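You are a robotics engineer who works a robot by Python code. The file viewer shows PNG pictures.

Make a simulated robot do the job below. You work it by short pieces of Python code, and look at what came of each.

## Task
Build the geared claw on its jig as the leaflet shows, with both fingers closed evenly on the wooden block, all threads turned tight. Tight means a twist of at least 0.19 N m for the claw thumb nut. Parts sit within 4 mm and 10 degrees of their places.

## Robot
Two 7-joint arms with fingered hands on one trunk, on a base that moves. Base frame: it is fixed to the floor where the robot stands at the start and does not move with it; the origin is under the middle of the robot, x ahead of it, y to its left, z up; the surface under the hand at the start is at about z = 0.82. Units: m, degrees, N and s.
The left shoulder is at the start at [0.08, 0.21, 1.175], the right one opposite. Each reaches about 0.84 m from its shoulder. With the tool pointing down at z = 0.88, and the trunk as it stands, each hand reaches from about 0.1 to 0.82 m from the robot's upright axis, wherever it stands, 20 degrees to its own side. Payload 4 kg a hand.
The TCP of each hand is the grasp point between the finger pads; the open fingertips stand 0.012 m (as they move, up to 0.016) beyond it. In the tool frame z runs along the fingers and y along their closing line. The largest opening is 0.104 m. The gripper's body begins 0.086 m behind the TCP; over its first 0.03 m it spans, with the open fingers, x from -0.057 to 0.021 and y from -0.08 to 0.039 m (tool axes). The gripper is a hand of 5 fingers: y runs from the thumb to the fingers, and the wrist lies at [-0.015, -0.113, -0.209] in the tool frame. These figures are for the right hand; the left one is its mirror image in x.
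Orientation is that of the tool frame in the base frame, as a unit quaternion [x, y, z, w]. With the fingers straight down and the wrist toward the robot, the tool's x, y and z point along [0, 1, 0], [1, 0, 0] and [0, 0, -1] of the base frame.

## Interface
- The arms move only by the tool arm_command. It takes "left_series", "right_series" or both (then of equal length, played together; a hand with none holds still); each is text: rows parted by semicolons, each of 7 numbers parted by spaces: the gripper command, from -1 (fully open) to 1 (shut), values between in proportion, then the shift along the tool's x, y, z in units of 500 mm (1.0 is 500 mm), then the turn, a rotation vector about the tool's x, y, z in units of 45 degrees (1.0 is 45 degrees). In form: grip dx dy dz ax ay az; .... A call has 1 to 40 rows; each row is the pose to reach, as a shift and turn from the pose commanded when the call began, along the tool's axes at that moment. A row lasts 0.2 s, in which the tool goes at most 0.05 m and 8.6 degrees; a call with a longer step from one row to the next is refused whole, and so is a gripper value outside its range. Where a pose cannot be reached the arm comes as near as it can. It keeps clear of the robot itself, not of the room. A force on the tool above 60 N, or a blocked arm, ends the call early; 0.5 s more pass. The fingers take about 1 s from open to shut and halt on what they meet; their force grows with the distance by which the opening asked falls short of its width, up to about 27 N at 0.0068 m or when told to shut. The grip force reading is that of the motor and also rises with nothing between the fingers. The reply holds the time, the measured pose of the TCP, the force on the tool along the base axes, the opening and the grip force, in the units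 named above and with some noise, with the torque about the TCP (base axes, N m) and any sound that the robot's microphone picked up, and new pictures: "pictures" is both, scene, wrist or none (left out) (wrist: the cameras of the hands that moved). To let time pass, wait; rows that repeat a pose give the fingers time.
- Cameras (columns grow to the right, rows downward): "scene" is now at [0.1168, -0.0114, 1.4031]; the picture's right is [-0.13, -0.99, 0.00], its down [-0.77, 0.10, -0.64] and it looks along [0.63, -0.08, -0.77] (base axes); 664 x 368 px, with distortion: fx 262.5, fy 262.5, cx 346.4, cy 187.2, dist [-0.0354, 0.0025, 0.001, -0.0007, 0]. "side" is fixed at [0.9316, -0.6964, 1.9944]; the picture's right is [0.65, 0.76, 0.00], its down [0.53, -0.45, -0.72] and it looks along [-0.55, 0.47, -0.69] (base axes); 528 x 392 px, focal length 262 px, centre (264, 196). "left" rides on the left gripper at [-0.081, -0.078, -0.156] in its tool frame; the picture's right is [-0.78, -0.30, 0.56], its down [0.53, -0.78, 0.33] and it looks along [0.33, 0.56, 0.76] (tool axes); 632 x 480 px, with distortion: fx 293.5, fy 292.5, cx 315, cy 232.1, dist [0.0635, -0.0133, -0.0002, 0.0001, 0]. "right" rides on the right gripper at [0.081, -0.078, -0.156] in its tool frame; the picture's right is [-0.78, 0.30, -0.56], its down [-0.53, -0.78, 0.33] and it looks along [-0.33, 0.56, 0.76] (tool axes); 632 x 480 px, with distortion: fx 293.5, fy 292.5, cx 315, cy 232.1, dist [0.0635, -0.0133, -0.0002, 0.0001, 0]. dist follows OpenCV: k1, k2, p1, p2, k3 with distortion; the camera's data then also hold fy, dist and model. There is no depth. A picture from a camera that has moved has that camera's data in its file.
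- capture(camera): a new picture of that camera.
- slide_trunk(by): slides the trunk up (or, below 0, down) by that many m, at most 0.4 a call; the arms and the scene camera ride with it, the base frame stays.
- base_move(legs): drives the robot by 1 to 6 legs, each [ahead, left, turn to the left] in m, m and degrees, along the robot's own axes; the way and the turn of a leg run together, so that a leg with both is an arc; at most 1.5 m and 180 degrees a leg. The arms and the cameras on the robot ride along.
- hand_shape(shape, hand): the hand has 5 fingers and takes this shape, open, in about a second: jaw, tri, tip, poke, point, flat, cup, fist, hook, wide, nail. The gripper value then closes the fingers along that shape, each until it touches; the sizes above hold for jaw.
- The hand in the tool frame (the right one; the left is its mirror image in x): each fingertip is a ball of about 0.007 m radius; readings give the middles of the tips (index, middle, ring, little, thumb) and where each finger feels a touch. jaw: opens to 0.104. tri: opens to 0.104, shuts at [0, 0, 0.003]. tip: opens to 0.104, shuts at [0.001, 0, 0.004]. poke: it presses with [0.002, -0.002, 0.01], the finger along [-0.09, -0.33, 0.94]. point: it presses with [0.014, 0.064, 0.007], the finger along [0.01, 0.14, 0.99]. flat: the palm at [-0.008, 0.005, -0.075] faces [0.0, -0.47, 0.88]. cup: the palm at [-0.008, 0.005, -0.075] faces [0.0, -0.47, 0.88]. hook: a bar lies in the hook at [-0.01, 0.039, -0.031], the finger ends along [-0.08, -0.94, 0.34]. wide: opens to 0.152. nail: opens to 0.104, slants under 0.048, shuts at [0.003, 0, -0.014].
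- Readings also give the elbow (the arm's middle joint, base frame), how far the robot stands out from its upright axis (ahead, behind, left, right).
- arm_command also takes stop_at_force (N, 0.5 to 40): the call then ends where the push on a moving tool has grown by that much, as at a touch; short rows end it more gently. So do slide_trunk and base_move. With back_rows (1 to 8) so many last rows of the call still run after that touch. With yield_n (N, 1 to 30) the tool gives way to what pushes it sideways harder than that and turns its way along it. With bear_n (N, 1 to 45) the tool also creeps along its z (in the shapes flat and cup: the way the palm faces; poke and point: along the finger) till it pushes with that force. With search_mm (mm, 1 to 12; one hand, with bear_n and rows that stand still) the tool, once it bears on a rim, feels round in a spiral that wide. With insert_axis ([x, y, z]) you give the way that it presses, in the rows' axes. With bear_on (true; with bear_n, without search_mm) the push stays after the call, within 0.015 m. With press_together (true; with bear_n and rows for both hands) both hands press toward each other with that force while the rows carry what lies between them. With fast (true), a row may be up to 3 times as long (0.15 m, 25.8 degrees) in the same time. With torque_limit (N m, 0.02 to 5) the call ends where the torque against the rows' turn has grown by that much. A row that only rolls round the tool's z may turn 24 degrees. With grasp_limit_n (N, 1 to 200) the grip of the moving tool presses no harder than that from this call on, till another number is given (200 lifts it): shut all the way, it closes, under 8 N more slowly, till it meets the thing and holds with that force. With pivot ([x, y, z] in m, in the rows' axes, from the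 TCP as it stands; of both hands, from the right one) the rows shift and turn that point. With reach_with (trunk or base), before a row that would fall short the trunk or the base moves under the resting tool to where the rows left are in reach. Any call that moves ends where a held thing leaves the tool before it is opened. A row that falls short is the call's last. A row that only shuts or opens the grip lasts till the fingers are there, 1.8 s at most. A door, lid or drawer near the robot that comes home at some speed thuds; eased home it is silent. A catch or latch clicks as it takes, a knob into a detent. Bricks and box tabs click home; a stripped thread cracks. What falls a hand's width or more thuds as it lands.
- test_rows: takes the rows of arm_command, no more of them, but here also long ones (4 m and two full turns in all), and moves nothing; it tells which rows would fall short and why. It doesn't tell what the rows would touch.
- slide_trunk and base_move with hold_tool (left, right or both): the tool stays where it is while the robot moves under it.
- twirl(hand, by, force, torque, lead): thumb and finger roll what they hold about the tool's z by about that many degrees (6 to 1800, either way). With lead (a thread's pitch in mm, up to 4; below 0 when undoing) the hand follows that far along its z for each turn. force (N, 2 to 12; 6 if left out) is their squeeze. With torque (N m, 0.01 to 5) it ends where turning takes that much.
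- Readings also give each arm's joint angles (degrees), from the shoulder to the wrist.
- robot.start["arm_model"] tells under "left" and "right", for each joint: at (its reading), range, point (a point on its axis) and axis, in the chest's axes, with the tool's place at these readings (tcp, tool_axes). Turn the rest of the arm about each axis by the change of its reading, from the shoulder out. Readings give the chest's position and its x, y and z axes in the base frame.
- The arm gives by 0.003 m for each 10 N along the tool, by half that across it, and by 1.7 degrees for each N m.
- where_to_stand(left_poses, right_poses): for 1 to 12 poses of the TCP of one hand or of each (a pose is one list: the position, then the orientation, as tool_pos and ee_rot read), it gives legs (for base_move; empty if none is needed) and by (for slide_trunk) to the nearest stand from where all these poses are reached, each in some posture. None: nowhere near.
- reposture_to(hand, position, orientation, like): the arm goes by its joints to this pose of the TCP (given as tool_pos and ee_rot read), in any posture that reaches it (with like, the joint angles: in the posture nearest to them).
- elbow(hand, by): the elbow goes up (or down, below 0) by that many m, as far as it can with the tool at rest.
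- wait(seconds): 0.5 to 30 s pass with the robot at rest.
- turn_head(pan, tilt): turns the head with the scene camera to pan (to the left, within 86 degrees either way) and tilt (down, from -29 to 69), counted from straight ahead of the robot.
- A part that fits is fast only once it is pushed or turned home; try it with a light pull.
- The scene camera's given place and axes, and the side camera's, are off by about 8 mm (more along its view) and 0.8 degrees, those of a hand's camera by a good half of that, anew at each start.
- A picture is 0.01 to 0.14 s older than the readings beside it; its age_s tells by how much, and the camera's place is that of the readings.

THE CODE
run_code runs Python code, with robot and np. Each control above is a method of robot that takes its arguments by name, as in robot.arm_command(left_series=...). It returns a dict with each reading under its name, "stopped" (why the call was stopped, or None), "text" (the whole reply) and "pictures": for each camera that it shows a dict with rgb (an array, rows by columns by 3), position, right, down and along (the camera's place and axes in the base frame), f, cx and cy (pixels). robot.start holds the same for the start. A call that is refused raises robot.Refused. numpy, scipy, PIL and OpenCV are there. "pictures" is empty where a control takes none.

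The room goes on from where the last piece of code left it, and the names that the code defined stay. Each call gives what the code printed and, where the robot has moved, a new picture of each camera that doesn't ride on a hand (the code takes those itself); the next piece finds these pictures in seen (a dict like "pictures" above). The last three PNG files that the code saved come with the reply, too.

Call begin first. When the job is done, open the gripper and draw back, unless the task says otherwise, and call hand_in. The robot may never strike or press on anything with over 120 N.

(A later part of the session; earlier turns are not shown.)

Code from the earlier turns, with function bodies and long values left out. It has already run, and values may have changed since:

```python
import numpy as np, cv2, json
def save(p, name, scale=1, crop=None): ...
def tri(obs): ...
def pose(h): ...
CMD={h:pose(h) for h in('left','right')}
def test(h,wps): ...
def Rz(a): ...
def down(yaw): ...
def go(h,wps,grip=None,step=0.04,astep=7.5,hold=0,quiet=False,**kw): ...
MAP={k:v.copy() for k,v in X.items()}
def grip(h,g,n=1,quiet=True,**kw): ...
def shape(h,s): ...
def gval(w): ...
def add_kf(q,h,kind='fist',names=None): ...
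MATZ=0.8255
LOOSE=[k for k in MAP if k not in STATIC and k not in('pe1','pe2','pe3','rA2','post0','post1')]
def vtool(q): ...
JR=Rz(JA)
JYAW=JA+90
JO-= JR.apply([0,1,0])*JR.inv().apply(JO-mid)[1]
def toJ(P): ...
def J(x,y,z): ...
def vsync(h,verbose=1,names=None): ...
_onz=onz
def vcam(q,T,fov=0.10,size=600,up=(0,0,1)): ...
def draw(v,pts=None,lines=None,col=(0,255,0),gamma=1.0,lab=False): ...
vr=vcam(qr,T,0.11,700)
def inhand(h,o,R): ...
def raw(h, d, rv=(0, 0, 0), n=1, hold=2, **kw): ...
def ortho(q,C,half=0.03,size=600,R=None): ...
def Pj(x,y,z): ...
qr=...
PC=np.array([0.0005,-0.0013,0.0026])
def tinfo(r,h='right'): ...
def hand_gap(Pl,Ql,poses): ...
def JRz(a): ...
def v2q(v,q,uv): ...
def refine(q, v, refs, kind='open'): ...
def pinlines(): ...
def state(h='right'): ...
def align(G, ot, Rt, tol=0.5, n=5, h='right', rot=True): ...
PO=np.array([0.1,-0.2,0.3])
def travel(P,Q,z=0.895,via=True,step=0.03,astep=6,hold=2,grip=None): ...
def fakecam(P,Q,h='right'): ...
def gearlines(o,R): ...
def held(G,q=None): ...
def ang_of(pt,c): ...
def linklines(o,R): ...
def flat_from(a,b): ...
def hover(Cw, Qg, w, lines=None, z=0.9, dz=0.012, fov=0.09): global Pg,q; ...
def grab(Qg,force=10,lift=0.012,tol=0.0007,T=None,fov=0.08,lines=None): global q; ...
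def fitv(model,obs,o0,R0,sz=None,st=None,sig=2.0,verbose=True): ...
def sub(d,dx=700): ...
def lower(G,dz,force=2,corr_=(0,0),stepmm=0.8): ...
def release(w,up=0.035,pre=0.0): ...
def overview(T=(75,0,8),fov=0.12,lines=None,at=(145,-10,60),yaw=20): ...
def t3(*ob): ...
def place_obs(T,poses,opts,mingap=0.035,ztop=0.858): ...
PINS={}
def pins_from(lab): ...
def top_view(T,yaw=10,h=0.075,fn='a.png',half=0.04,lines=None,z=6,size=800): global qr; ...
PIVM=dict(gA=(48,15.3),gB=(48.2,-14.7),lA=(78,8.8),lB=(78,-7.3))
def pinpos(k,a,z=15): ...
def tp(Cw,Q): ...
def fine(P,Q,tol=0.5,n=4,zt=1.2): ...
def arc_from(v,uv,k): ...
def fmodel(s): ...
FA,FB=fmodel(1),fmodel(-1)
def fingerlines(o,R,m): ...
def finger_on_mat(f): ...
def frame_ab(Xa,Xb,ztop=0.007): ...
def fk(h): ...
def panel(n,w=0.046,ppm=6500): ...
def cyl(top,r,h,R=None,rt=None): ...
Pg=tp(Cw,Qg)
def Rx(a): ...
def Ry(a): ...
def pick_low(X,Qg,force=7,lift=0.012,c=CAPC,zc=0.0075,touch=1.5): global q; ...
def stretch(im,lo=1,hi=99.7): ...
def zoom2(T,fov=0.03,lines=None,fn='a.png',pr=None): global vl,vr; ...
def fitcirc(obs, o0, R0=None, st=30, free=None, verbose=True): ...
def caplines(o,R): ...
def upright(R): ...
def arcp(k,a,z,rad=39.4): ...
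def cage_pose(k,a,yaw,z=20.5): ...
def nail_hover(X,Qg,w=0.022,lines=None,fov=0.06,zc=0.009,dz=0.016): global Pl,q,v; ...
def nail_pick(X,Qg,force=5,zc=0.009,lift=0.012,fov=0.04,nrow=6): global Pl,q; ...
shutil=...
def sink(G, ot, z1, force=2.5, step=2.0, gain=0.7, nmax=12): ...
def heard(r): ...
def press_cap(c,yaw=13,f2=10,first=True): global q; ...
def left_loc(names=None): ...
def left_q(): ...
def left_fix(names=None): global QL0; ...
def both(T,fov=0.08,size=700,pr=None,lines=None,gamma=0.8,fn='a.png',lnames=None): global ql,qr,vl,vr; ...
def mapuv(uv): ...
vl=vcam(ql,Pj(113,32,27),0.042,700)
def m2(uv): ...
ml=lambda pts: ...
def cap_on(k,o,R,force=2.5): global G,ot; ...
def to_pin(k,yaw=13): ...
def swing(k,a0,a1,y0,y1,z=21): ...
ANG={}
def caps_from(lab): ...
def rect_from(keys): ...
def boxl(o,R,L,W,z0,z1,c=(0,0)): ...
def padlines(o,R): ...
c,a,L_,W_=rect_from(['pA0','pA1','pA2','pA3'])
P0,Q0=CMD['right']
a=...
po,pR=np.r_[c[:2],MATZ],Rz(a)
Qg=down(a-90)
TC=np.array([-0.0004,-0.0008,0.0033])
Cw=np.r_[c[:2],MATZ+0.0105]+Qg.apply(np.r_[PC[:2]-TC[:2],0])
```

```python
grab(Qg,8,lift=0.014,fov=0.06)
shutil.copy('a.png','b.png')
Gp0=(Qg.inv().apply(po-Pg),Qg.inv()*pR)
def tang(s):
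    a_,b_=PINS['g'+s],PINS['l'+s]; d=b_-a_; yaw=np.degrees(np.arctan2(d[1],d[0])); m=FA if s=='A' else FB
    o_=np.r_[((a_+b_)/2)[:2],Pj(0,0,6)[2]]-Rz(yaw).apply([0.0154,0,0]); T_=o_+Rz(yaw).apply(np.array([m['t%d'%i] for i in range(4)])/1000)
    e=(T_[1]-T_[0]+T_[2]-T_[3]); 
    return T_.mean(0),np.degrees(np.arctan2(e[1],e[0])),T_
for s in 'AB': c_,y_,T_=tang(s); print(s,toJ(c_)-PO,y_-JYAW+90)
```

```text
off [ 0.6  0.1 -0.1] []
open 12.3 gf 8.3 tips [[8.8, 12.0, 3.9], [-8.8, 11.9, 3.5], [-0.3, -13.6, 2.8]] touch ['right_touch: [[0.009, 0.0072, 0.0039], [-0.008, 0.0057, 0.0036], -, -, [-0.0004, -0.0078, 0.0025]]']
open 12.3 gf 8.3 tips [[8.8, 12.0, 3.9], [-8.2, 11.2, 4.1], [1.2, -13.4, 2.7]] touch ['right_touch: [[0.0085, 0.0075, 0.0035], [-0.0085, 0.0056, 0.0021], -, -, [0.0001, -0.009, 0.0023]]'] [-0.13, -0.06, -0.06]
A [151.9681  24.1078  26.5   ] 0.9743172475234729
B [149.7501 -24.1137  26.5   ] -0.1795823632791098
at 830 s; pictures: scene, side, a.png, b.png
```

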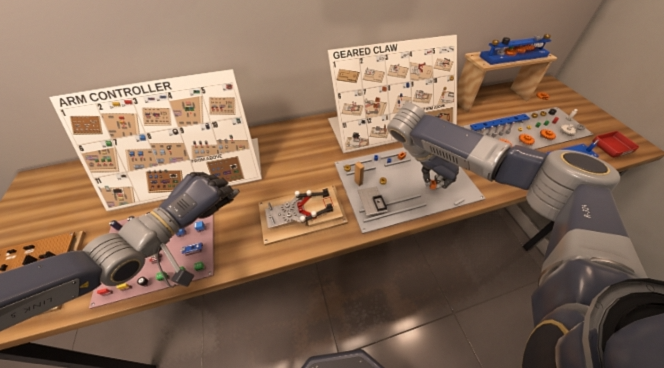

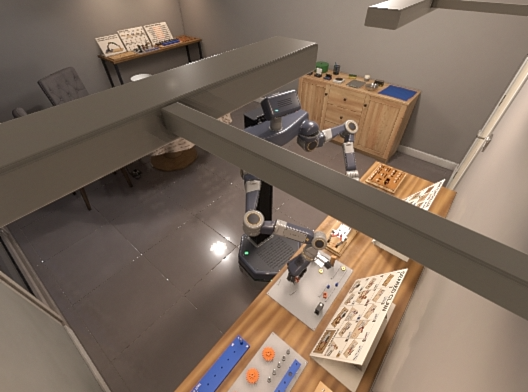

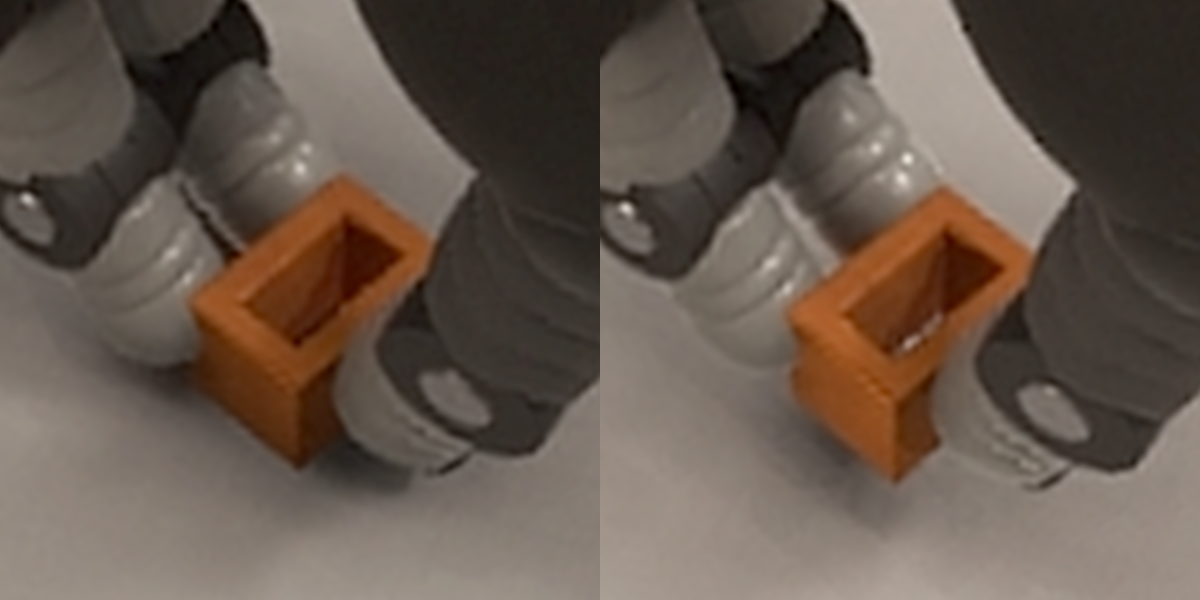

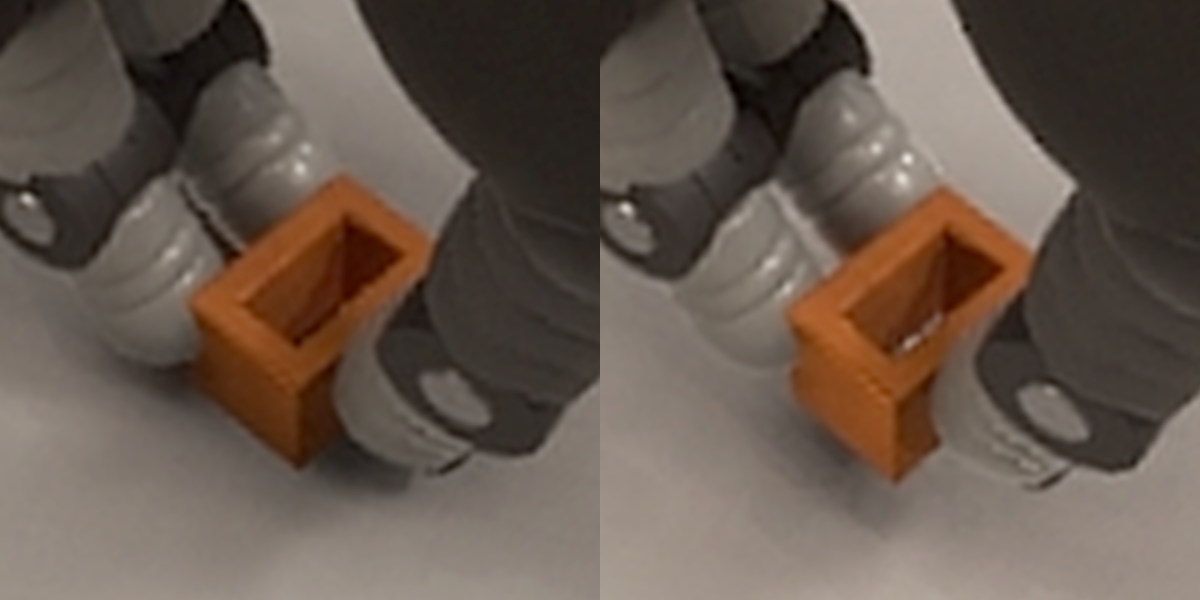

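```python
def to_tang(s):
    global cT,yT
    cT,yT,_=tang(s); Q=down(JYAW); P=np.r_[cT[:2],Pj(0,0,42)[2]]+JR.apply([0.003,0.003,0])-Q.apply(Gp0[0])
    r=travel(P,Q,z=0.9); print(tinfo(r))
    both(cT,0.05); CMD['right']=vtool(qr); zoom2(cT+[0,0,0.011],0.055)
to_tang('A')
```

```text
open 12.3 gf 8.1 tips [[8.8, 12.0, 3.9], [-8.2, 11.2, 4.1], [1.2, -13.4, 2.7]] touch ['right_touch: [[0.0086, 0.0067, 0.0036], [-0.0077, 0.0061, 0.0026], -, -, [0.0, -0.0089, 0.003]]']
right n=14 med=0.46 d=[ 1.2 -0.4 -1.5] [ 0.08  0.05 -0.05] 
left fixed: n=4 med err [-0.08 -0.09]
tool J [151.   25.6  54.7]
at 835 s; pictures: scene, side, a.png
```

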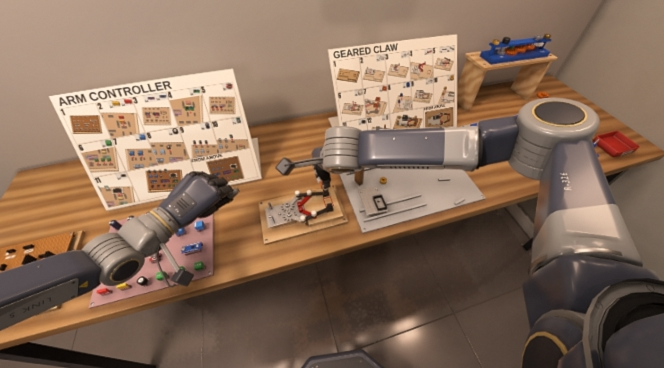

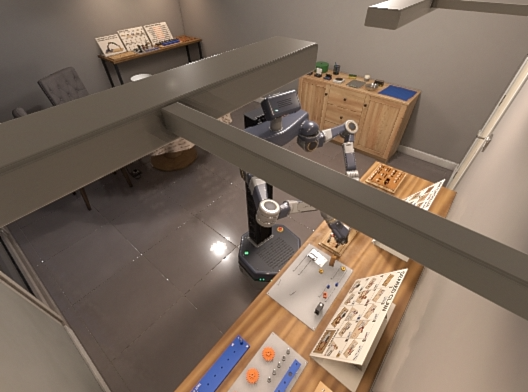

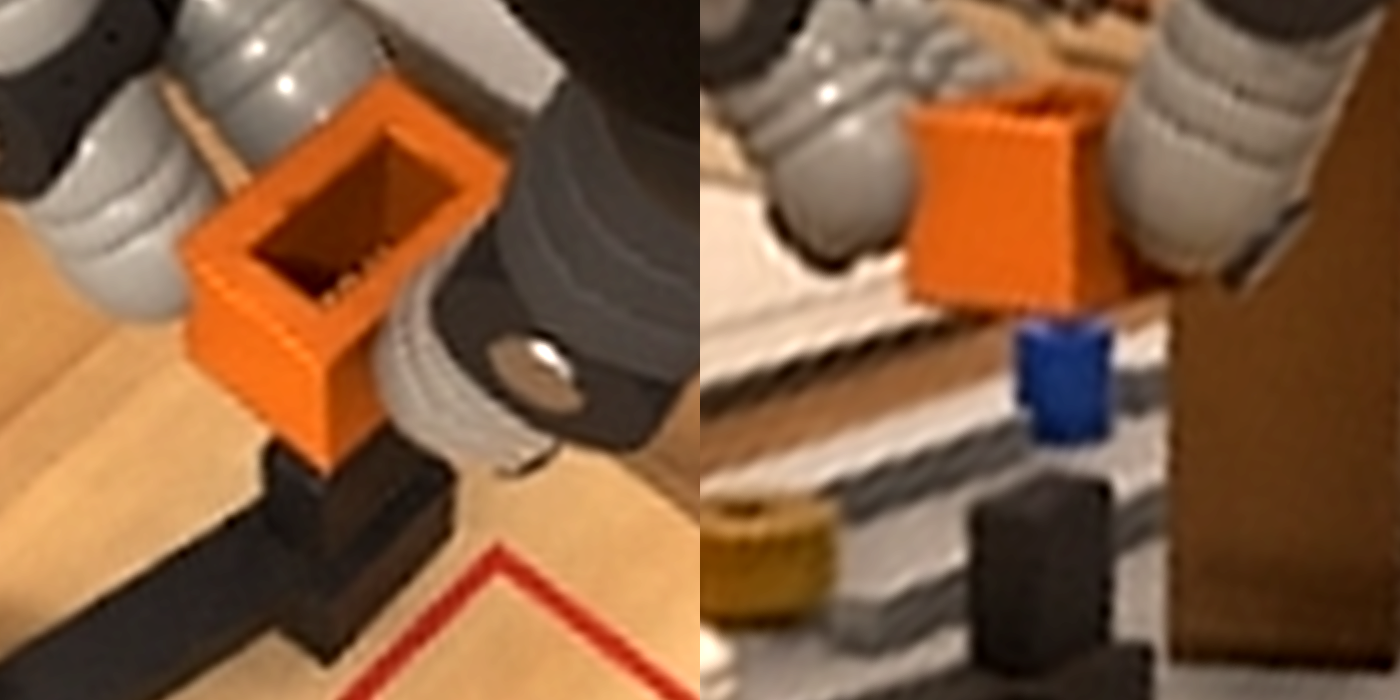

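```python
PAD={'tNW':(-11,7.4,15.6),'tNE':(11,7.4,15.6),'tSE':(11,-7.4,15.6),'tSW':(-11,-7.4,15.6),'bNW':(-11,7.4,0),'bNE':(11,7.4,0),'bSE':(11,-7.4,0),'bSW':(-11,-7.4,0),
     'sNW':(-7,3.8,15.6),'sNE':(7,3.8,15.6),'sSE':(7,-3.8,15.6),'sSW':(-7,-3.8,15.6)}
o0,_=held(Gp0)
o,R=fitv(PAD,[(vr,{'tNW':(178,245),'tNE':(388,72),'tSW':(325,368),'bNW':(187,355),'bSW':(327,474),'sNW':(250,248),'sNE':(385,135),'sSE':(462,186),'sSW':(316,302)}),
  (vl,{'tNW':(207,112),'tSW':(372,128),'bNW':(208,299),'bSW':(372,315)})],o0,JR,sig=3)
G=inhand('right',o,R)
def padlines(o,R): return boxl(o,R,22,14.8,0,15.6)+boxl(o,R,14,7.6,15.6,15.6)
zoom2(cT+[0,0,0.011],0.055,padlines(o,R)+boxl(cT,Rz(yT),13,6.7,-13.5,0),fn='b.png')
r=raw('right',JR.apply([0.012,0.008,0.008]),n=4,hold=2)
both(cT,0.05); CMD['right']=vtool(qr); zoom2(cT+[0,0,-0.004],0.04)
```

```text
fit P [151.6  22.8  42.5] ypr [-1.6 -1.5  0.8] sd [0.2 0.2 0.3] [0.7 0.7 0.5] res [-2, 2, 1, -4, -1, 2, 2, 4, 0, 3, 1, -6, 2, -8, 1, 0, 11, 3, -3, -7, -1, -6, -3, 6, -1, 11]
right n=13 med=0.30 d=[ 0.5  1.1 -1.9] [-0.01 -0.04  0.04] 
left fixed: n=5 med err [-0.06 -0.08]
tool J [163.1  34.9  62.6]
at 837 s; pictures: scene, side, b.png, a.png
```

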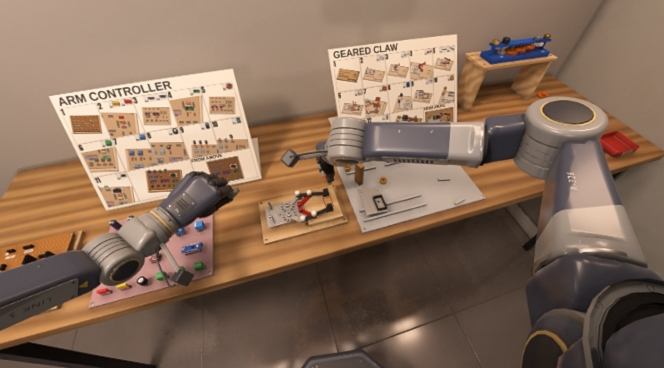

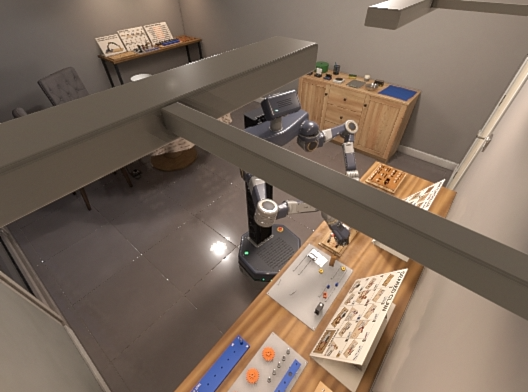

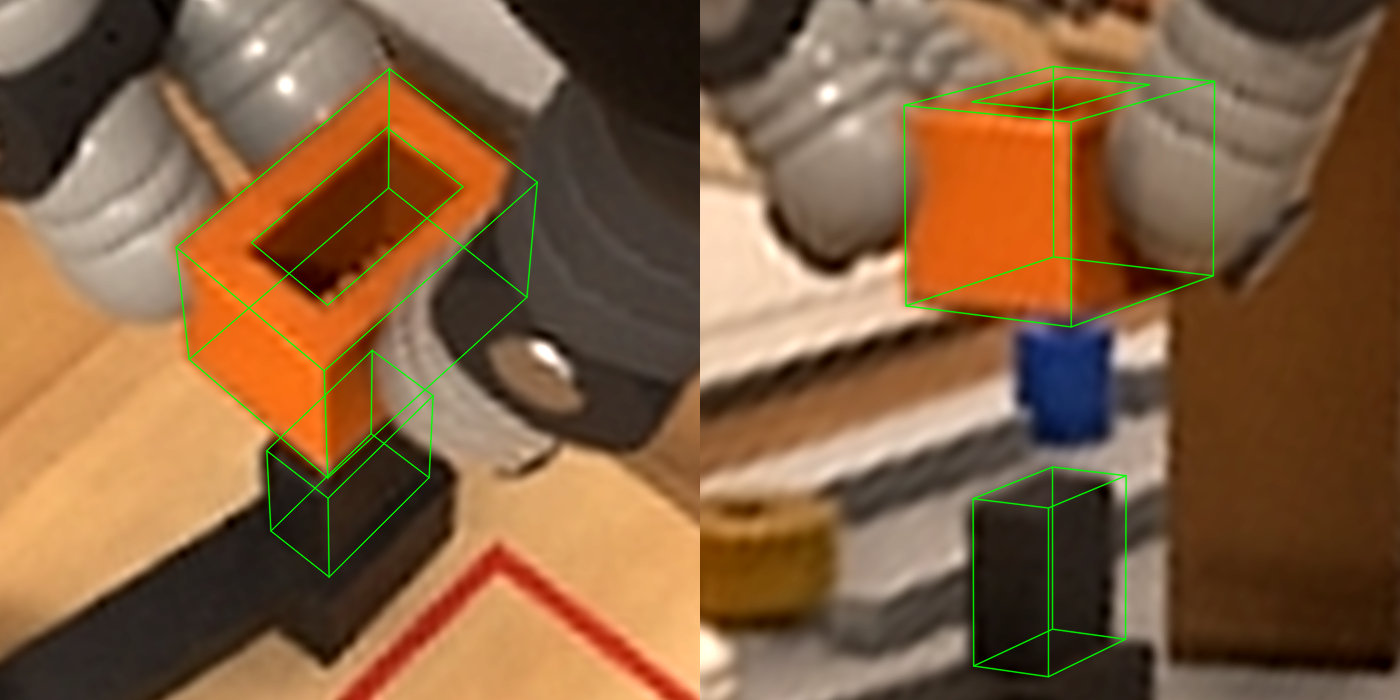

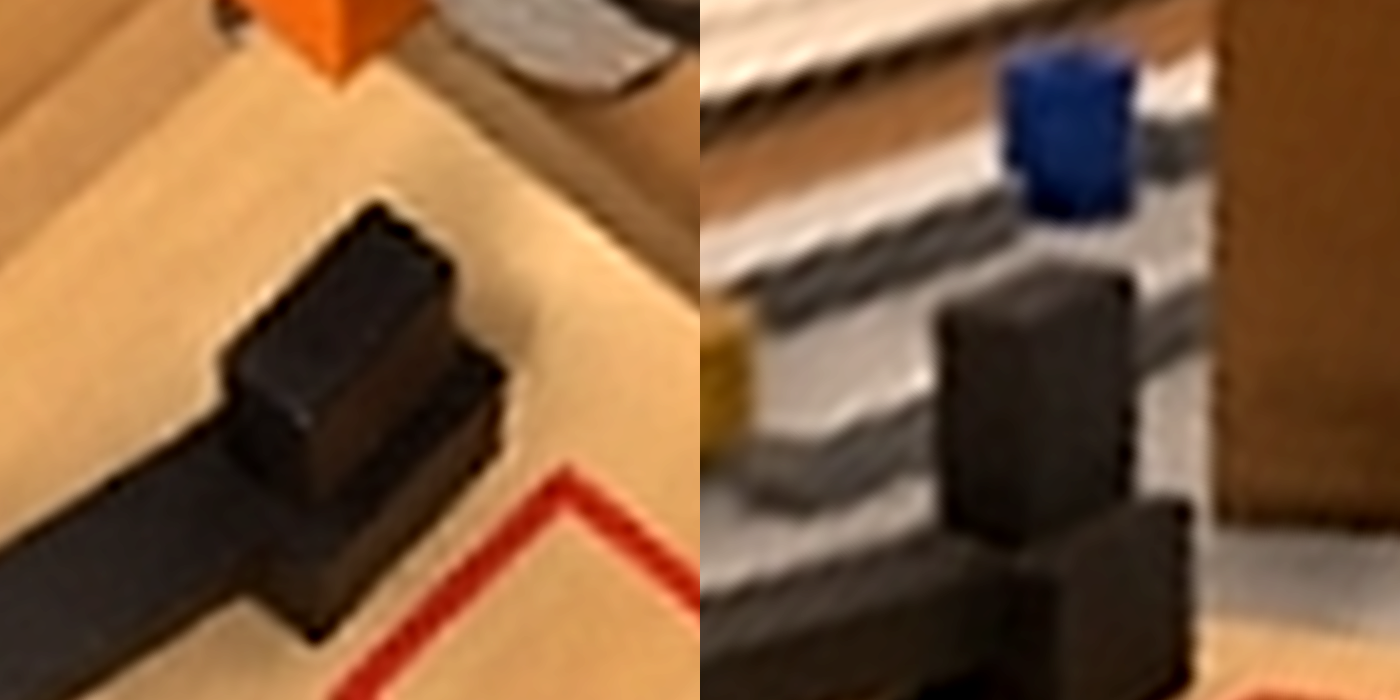

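```python
TNG={'tNW':(-6.5,3.35,0),'tNE':(6.5,3.35,0),'tSE':(6.5,-3.35,0),'tSW':(-6.5,-3.35,0),'bSW':(-6.5,-3.35,-13.3),'bNW':(-6.5,3.35,-13.3),'bSE':(6.5,-3.35,-13.3)}
oT,RT=fitv(TNG,[(vr,{'tNW':(218,365),'tNE':(378,198),'tSE':(456,265),'tSW':(308,425)}),(vl,{'tNW':(238,311),'tSW':(320,325),'tSE':(437,277),'tNE':(360,260),'bSW':(320,550),'bNW':(238,530),'bSE':(437,510)})],cT,JR,sig=3,st=1)
zoom2(cT+[0,0,-0.004],0.04,boxl(oT,RT,13,6.7,-13.3,0),fn='b.png')
yaw=(JR.inv()*RT).as_euler('ZYX',degrees=True)[0]; Rt=JRz((yaw+1.0)/2)
ot=oT+[0,0,0.004]
q,e=align(G,ot,Rt,tol=0.7,n=4)
both(cT,0.05); CMD['right']=vtool(qr); zoom2(oT+[0,0,0.005],0.045)
```

```text
fit P [152.3  25.1  25.7] ypr [ 0.7 -0.3  1.2] sd [0.1 0.1 0.1] [0.6 0.7 0.8] res [1, -15, -3, 2, 6, 6, -2, -1, -8, -3, 14, -1, 5, 1, -19, 3, 10, 2, -11, 5, 1, -11]
  align [11.3  7.1 20.6] [ 0.8 -1.5 -2.5] 13
  align [ 0.8 -0.5  0.4] [ 0.  -0.5 -0.2] 14
  align [ 0.7 -0.4  0.4] [ 0.  -0.5 -0.2] 14
  align [ 0.3  0.8 -0.6] [ 0.1 -0.5 -0.2] 13
  align [ 0.  -0.4 -0. ] [ 0.1 -0.5 -0.2] 14
right n=14 med=0.36 d=[ 0.1  0.5 -0.5] [ 0.03 -0.19 -0.02] 
left fixed: n=4 med err [-0.06 -0.06]
tool J [151.9  27.6  41.9]
at 841 s; pictures: scene, side, b.png, a.png
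```

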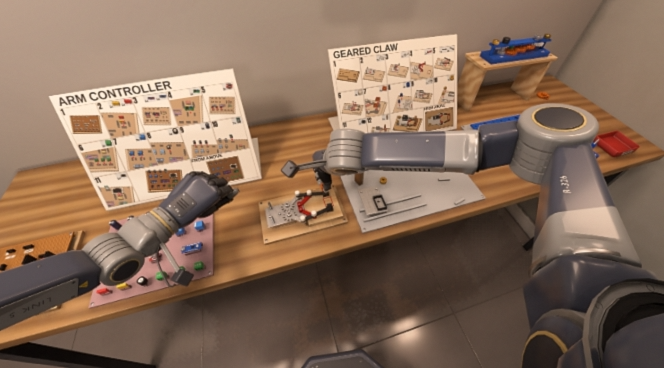

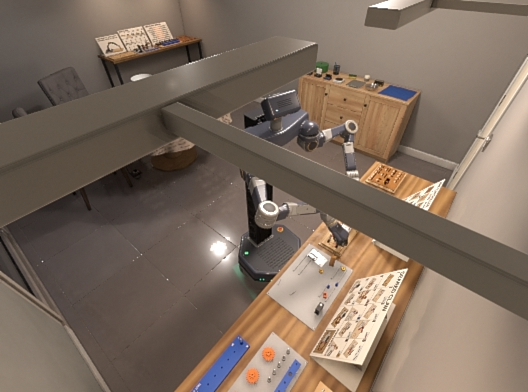

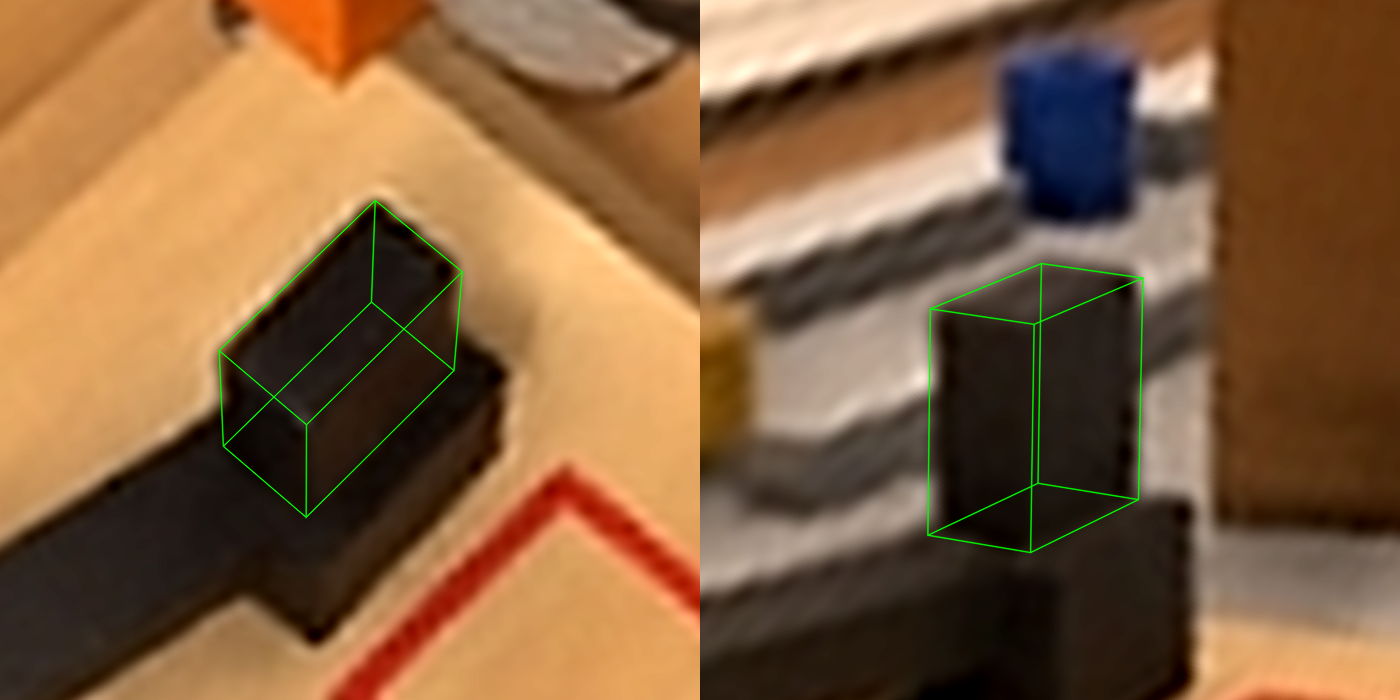

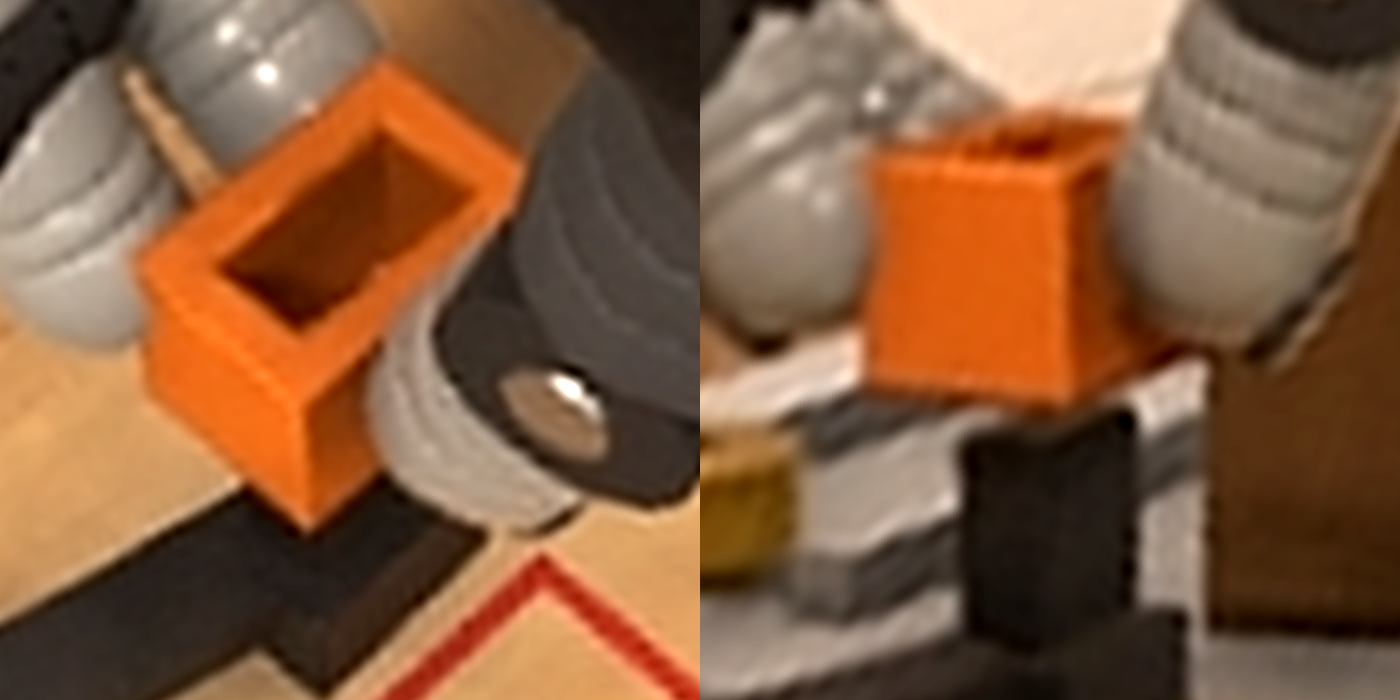

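```python
PH=14.3
PAD={k:(x,y,PH if z>1 else 0) for k,(x,y,z) in PAD.items()}
def padlines(o,R): return boxl(o,R,22,14.8,0,PH)+boxl(o,R,14,7.6,PH,PH)
o0,R0=held(G)
o,R=fitv(PAD,[(vr,{'tNW':(135,262),'tNE':(385,60),'tSW':(303,403),'bNW':(143,392),'bSW':(310,532),'sNW':(215,266),'sNE':(380,125),'sSE':(478,192),'sSW':(297,333)}),
  (vl,{'tNW':(168,155),'tSW':(362,177),'bNW':(165,392),'bSW':(365,410)})],o0,R0,sig=3)
G=inhand('right',o,R); print(toJ(oT)-PO)
zoom2(oT+[0,0,0.005],0.045,padlines(o,R)+boxl(oT,RT,13,6.2,-13.3,0),fn='b.png')
q,e=align(G,oT+[0,0,0.002],R,tol=0.5,n=5,rot=False)
ok=sink(G,oT,12.3,force=3)
both(cT,0.05); CMD['right']=vtool(qr); zoom2(oT+[0,0,-0.004],0.055,padlines(*held(G)))
```

```text
fit P [152.3  25.3  29.6] ypr [ 0.4  0.6 -1.5] sd [0.1 0.1 0.2] [0.6 0.5 0.4] res [-4, 2, 0, -1, 1, 4, 3, 0, 0, -1, 5, -7, 2, 2, -7, 3, 12, -2, -12, 8, 0, 1, -4, -5, 1, -4]
[152.2814  25.1159  25.677 ]
  align [0.  0.1 2. ] [-0.  0. -0.] 14
  align [-0.1 -1.1  0.4] [-0. -0. -0.] 14
  align [0.6 0.2 1.1] [-0.  0. -0.] 14
  align [0.9 0.  0.5] [-0. -0. -0.] 14
  align [-0.4  0.3 -0.5] [-0. -0. -0.] 14
  align [-0.5  0.2 -0.4] [-0. -0. -0.] 14
  sink [-0.5  0.2] 27.3 [-0.2 -0.4  0.3] []
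  sink [-0.9  0.3] 26.3 [0.9 0.3 0.5] []
  sink [-0.1  0.7] 23.5 [-1.   0.1  1.2] []
  sink [0.5 0.3] 22.8 [0.6 1.  0.1] []
  sink [ 0.5 -0.7] 18.7 [-0.3  0.1  0.3] []
  sink [-0.4 -0.8] 17.1 [ 0.2 -1.   0.2] []
  sink [-1.1  0.3] 15.6 [-1.2  0.4  0.8] []
  sink [-0.1  0.6] 14.9 [-0.2  1.1  0.4] []
  sink [ 0.8 -0.7] 11.9 done
right n=12 med=0.44 d=[ 1.3 -0.5  0.2] [ 0.   -0.04 -0.03] 
left fixed: n=3 med err [-0.03 -0.06]
tool J [152.6  26.7  24.2]
at 855 s; pictures: scene, side, b.png, a.png
```

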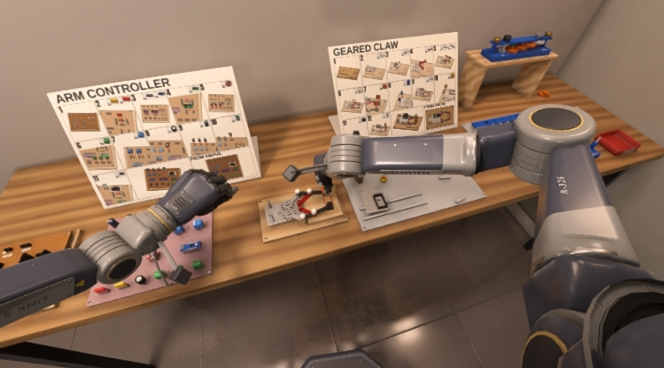

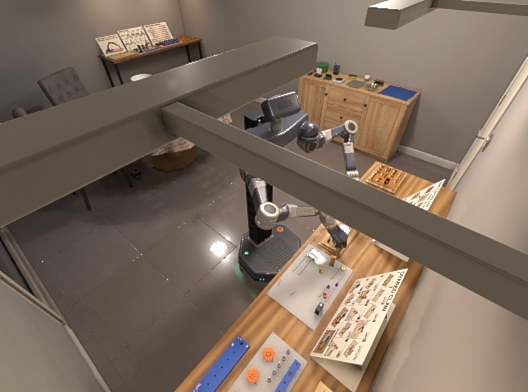

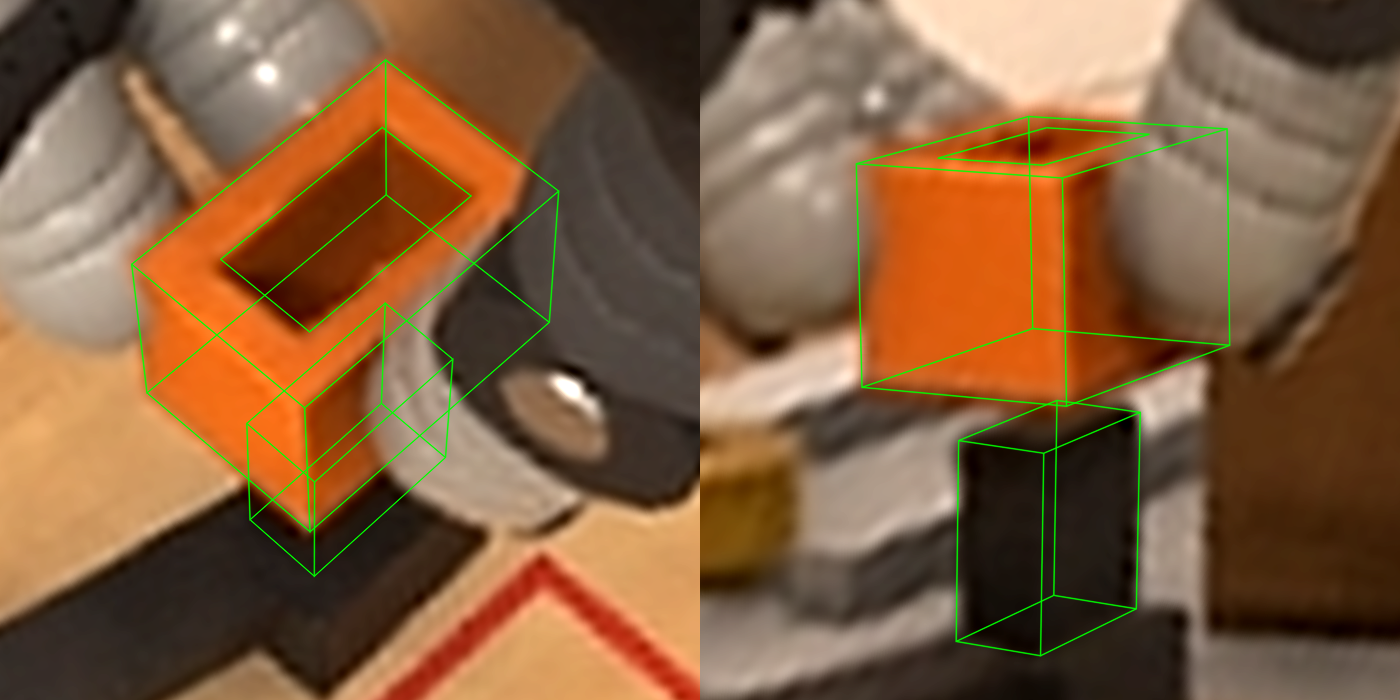

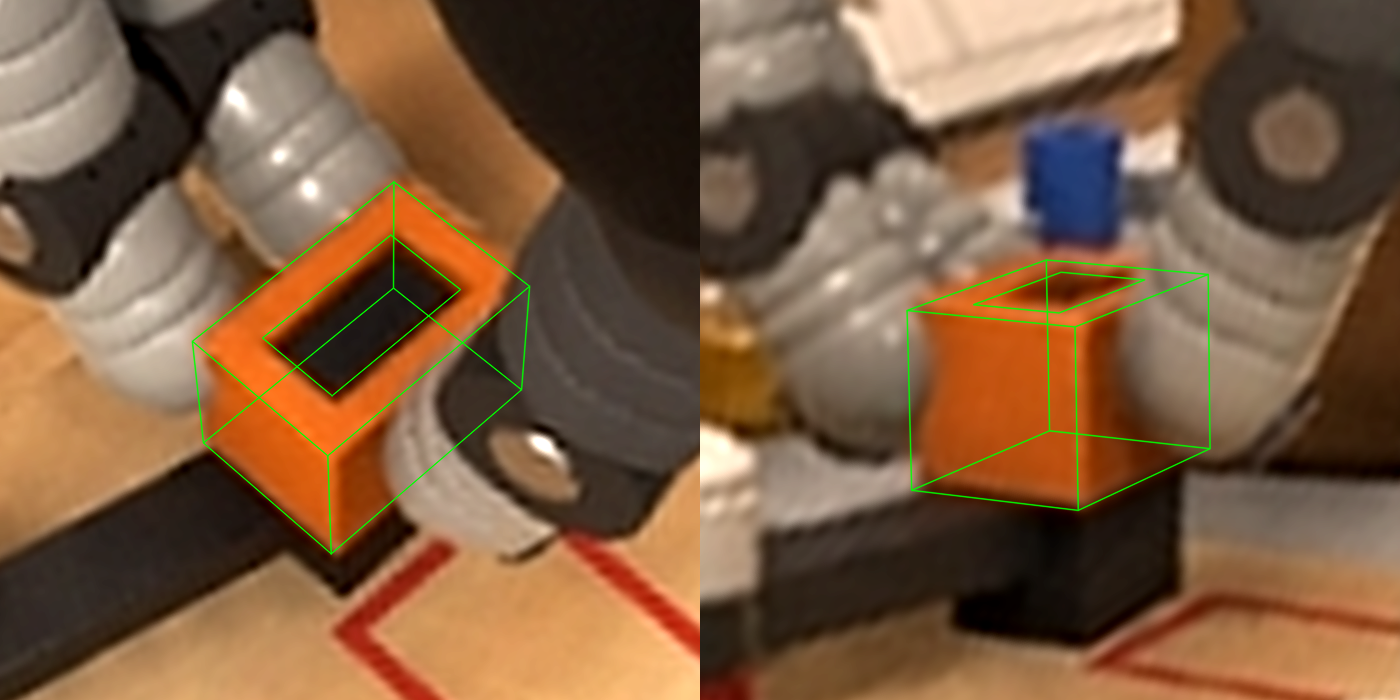

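```python
r=grip('right',1,2,grasp_limit_n=14); print(tinfo(r))
r=raw('right',np.array([0,0,-0.008]),n=16,hold=0,stop_at_force=12); print(r['stopped'] and 'stop',r['right_force'],heard(r),tinfo(r))
both(cT,0.05); CMD['right']=vtool(qr); zoom2(oT+[0,0,-0.004],0.055,padlines(*held(G))); print(toJ(held(G)[0])-PO)
```

```text
open 11.5 gf 13.9 tips [[9.2, 10.8, 3.6], [-9.1, 10.5, 3.1], [0.5, -14.2, 2.3]] touch ['right_touch: [[0.0093, 0.0071, 0.0045], [-0.0101, 0.006, 0.0042], -, -, [-0.0004, -0.0092, 0.0031]]']
stop [-0.1, -0.7, 2.9] ['heard: snap'] open 10.7 gf 13.5 tips [[9.2, 10.8, 3.6], [-9.5, 11.5, 3.0], [0.5, -13.8, 2.6]] touch ['right_touch: [[0.0084, 0.0059, 0.0042], [-0.0091, 0.0064, 0.0038], -, -, [-0.0001, -0.0089, 0.0029]]']
right n=13 med=0.42 d=[ 0.5  0.9 -0.2] [ 0.04  0.01 -0.06] 
left fixed: n=3 med err [-0.04 -0.  ]
tool J [152.1  27.2  24. ]
[152.4573  24.8825  11.8007]
at 859 s; pictures: scene, side, a.png
```

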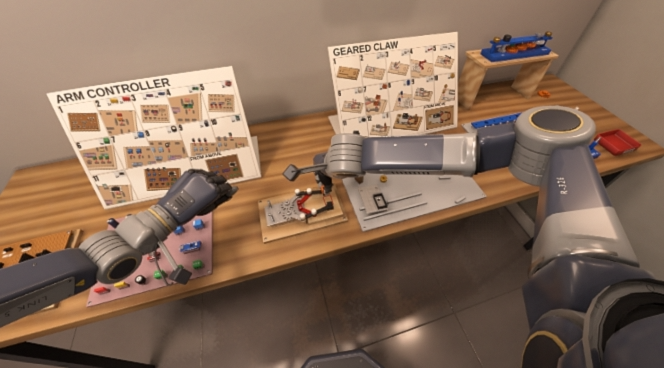

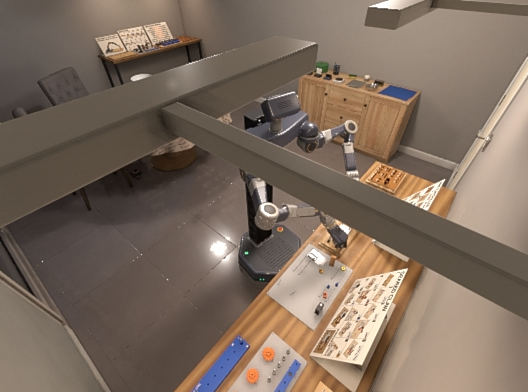

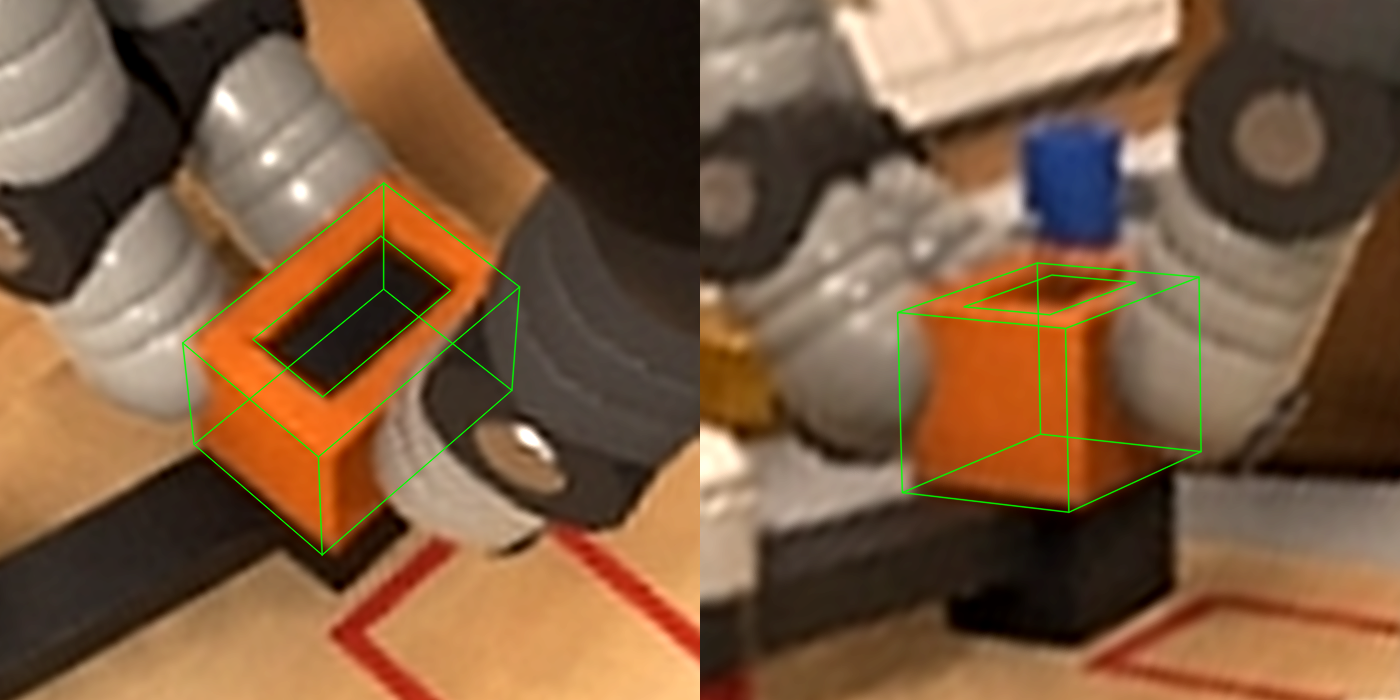

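```python
release(0.024,up=0.04)
P0,Q0=CMD['right']; go('right',[(np.r_[P0[:2],0.93],Q0)],hold=1,quiet=True)
shape('right','tip'); r=grip('right',gval(0.03),1)
c,a,L_,W_=rect_from(['pB0','pB1','pB2','pB3']); print(toJ(c))
for k in ['pB0','pB1','pB2','pB3']: LOOSE.remove(k)
Qg=down(10); P=np.r_[c[:2],0.90]+Qg.apply([-0.02,0.01,0])
print(test('right',[(P,Qg)])[:60])
travel(P,Qg,z=0.93)
q=vsync('right')
def grid_ortho(q,cJ,z,half,size=800,step=10):
    C=J(cJ[0],cJ[1],z); im=ortho(q,C,half,size).copy(); s=size/(2000*half)
    for x in np.arange(np.ceil((cJ[0]-half*1000)/step)*step,cJ[0]+half*1000,step):
        u=int(size/2+(x-cJ[0])*s); cv2.line(im,(u,0),(u,8),(0,255,0),1); cv2.putText(im,'%d'%x,(u-12,20),0,0.4,(0,255,0),1)
    for y in np.arange(np.ceil((cJ[1]-half*1000)/step)*step,cJ[1]+half*1000,step):
        u=int(size/2-(y-cJ[1])*s); cv2.line(im,(0,u),(8,u),(0,255,0),1); cv2.putText(im,'%d'%y,(10,u+4),0,0.4,(0,255,0),1)
    return im
zr=(MATZ+0.007-JO[2])*1000
save(np.hstack([grid_ortho(q,(395,108),zr,0.075,700),draw(vcam(q,c,0.09,700),None,padlines(np.r_[c[:2],c[2]-PH/1000],Rz(a)))]),'a.png')
```

```text
open 24.4 gf 0.1 tips [[9.2, 18.5, 3.6], [-8.7, 19.1, 2.7], [0.1, -20.8, 2.6]] touch [] [-0.11, -0.05, 1.25]
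[421.3483 113.4134  -0.4984]
every row is in reach
right fingertips at the last pose, as 
right n=12 med=0.27 d=[ 0.2  0.3 -0.2] [0.03 0.   0.04]
at 871 s; pictures: scene, side, a.png
```

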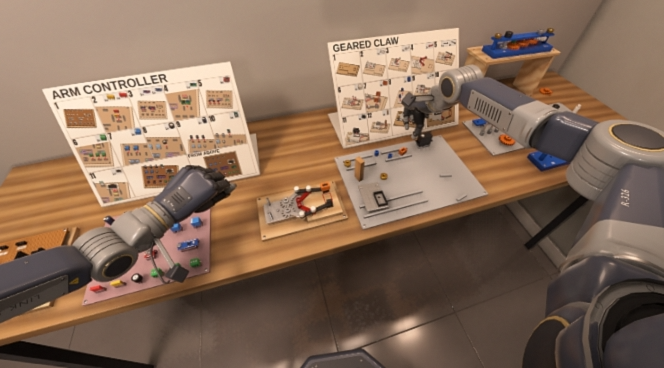

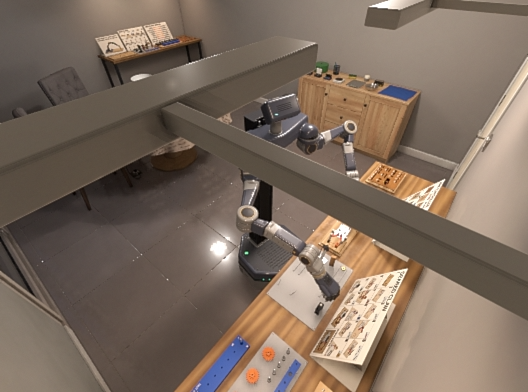

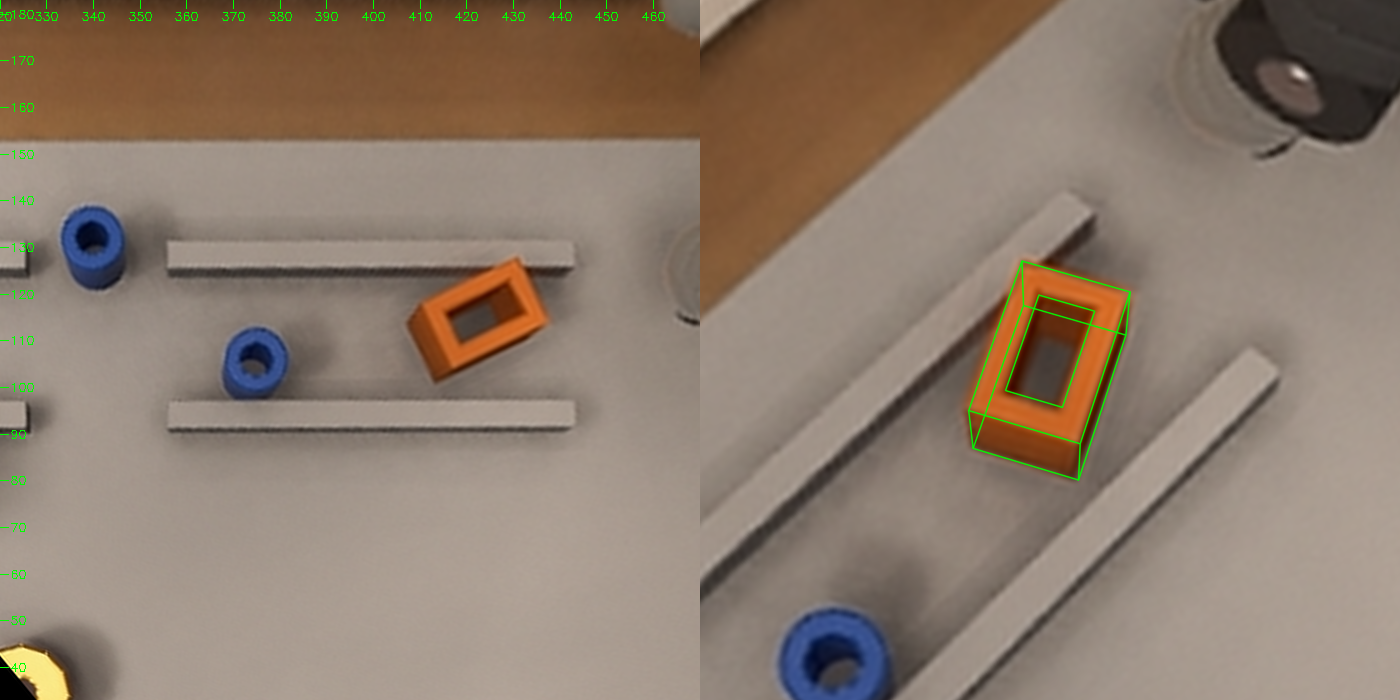

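```python
po,pR=np.r_[c[:2],c[2]-PH/1000],Rz(a)
Qg=down(-80.3+16); Cw=np.r_[c[:2],MATZ+0.0115]+JR.apply([0,-0.0005,0])
print(test('right',[(tp(Cw,Qg)+[0,0,0.05],Qg),(tp(Cw,Qg),Qg)])[:60])
hover(Cw,Qg,0.031,padlines(po,pR),z=0.90,dz=0.02,fov=0.13)
```

```text
every row is in reach
right fingertips at the last pose, as 
right n=21 med=0.21 d=[ 0.9 -1.5  1.1] [-0.   -0.02  0.02] 
  servo [-0.1 -0.5 -0.7] [-0.13  0.38  0.21] n=18 med=0.26 d=[-1.1 -1.   1.5] [-0.01  0.   -0.01]
open 32.9 gf 0.0 tips [[-0.6, 22.0, 4.3], [-9.1, -2.5, -47.8], [0.4, -23.0, 3.0]] touch []
at 876 s; pictures: scene, side, a.png
```

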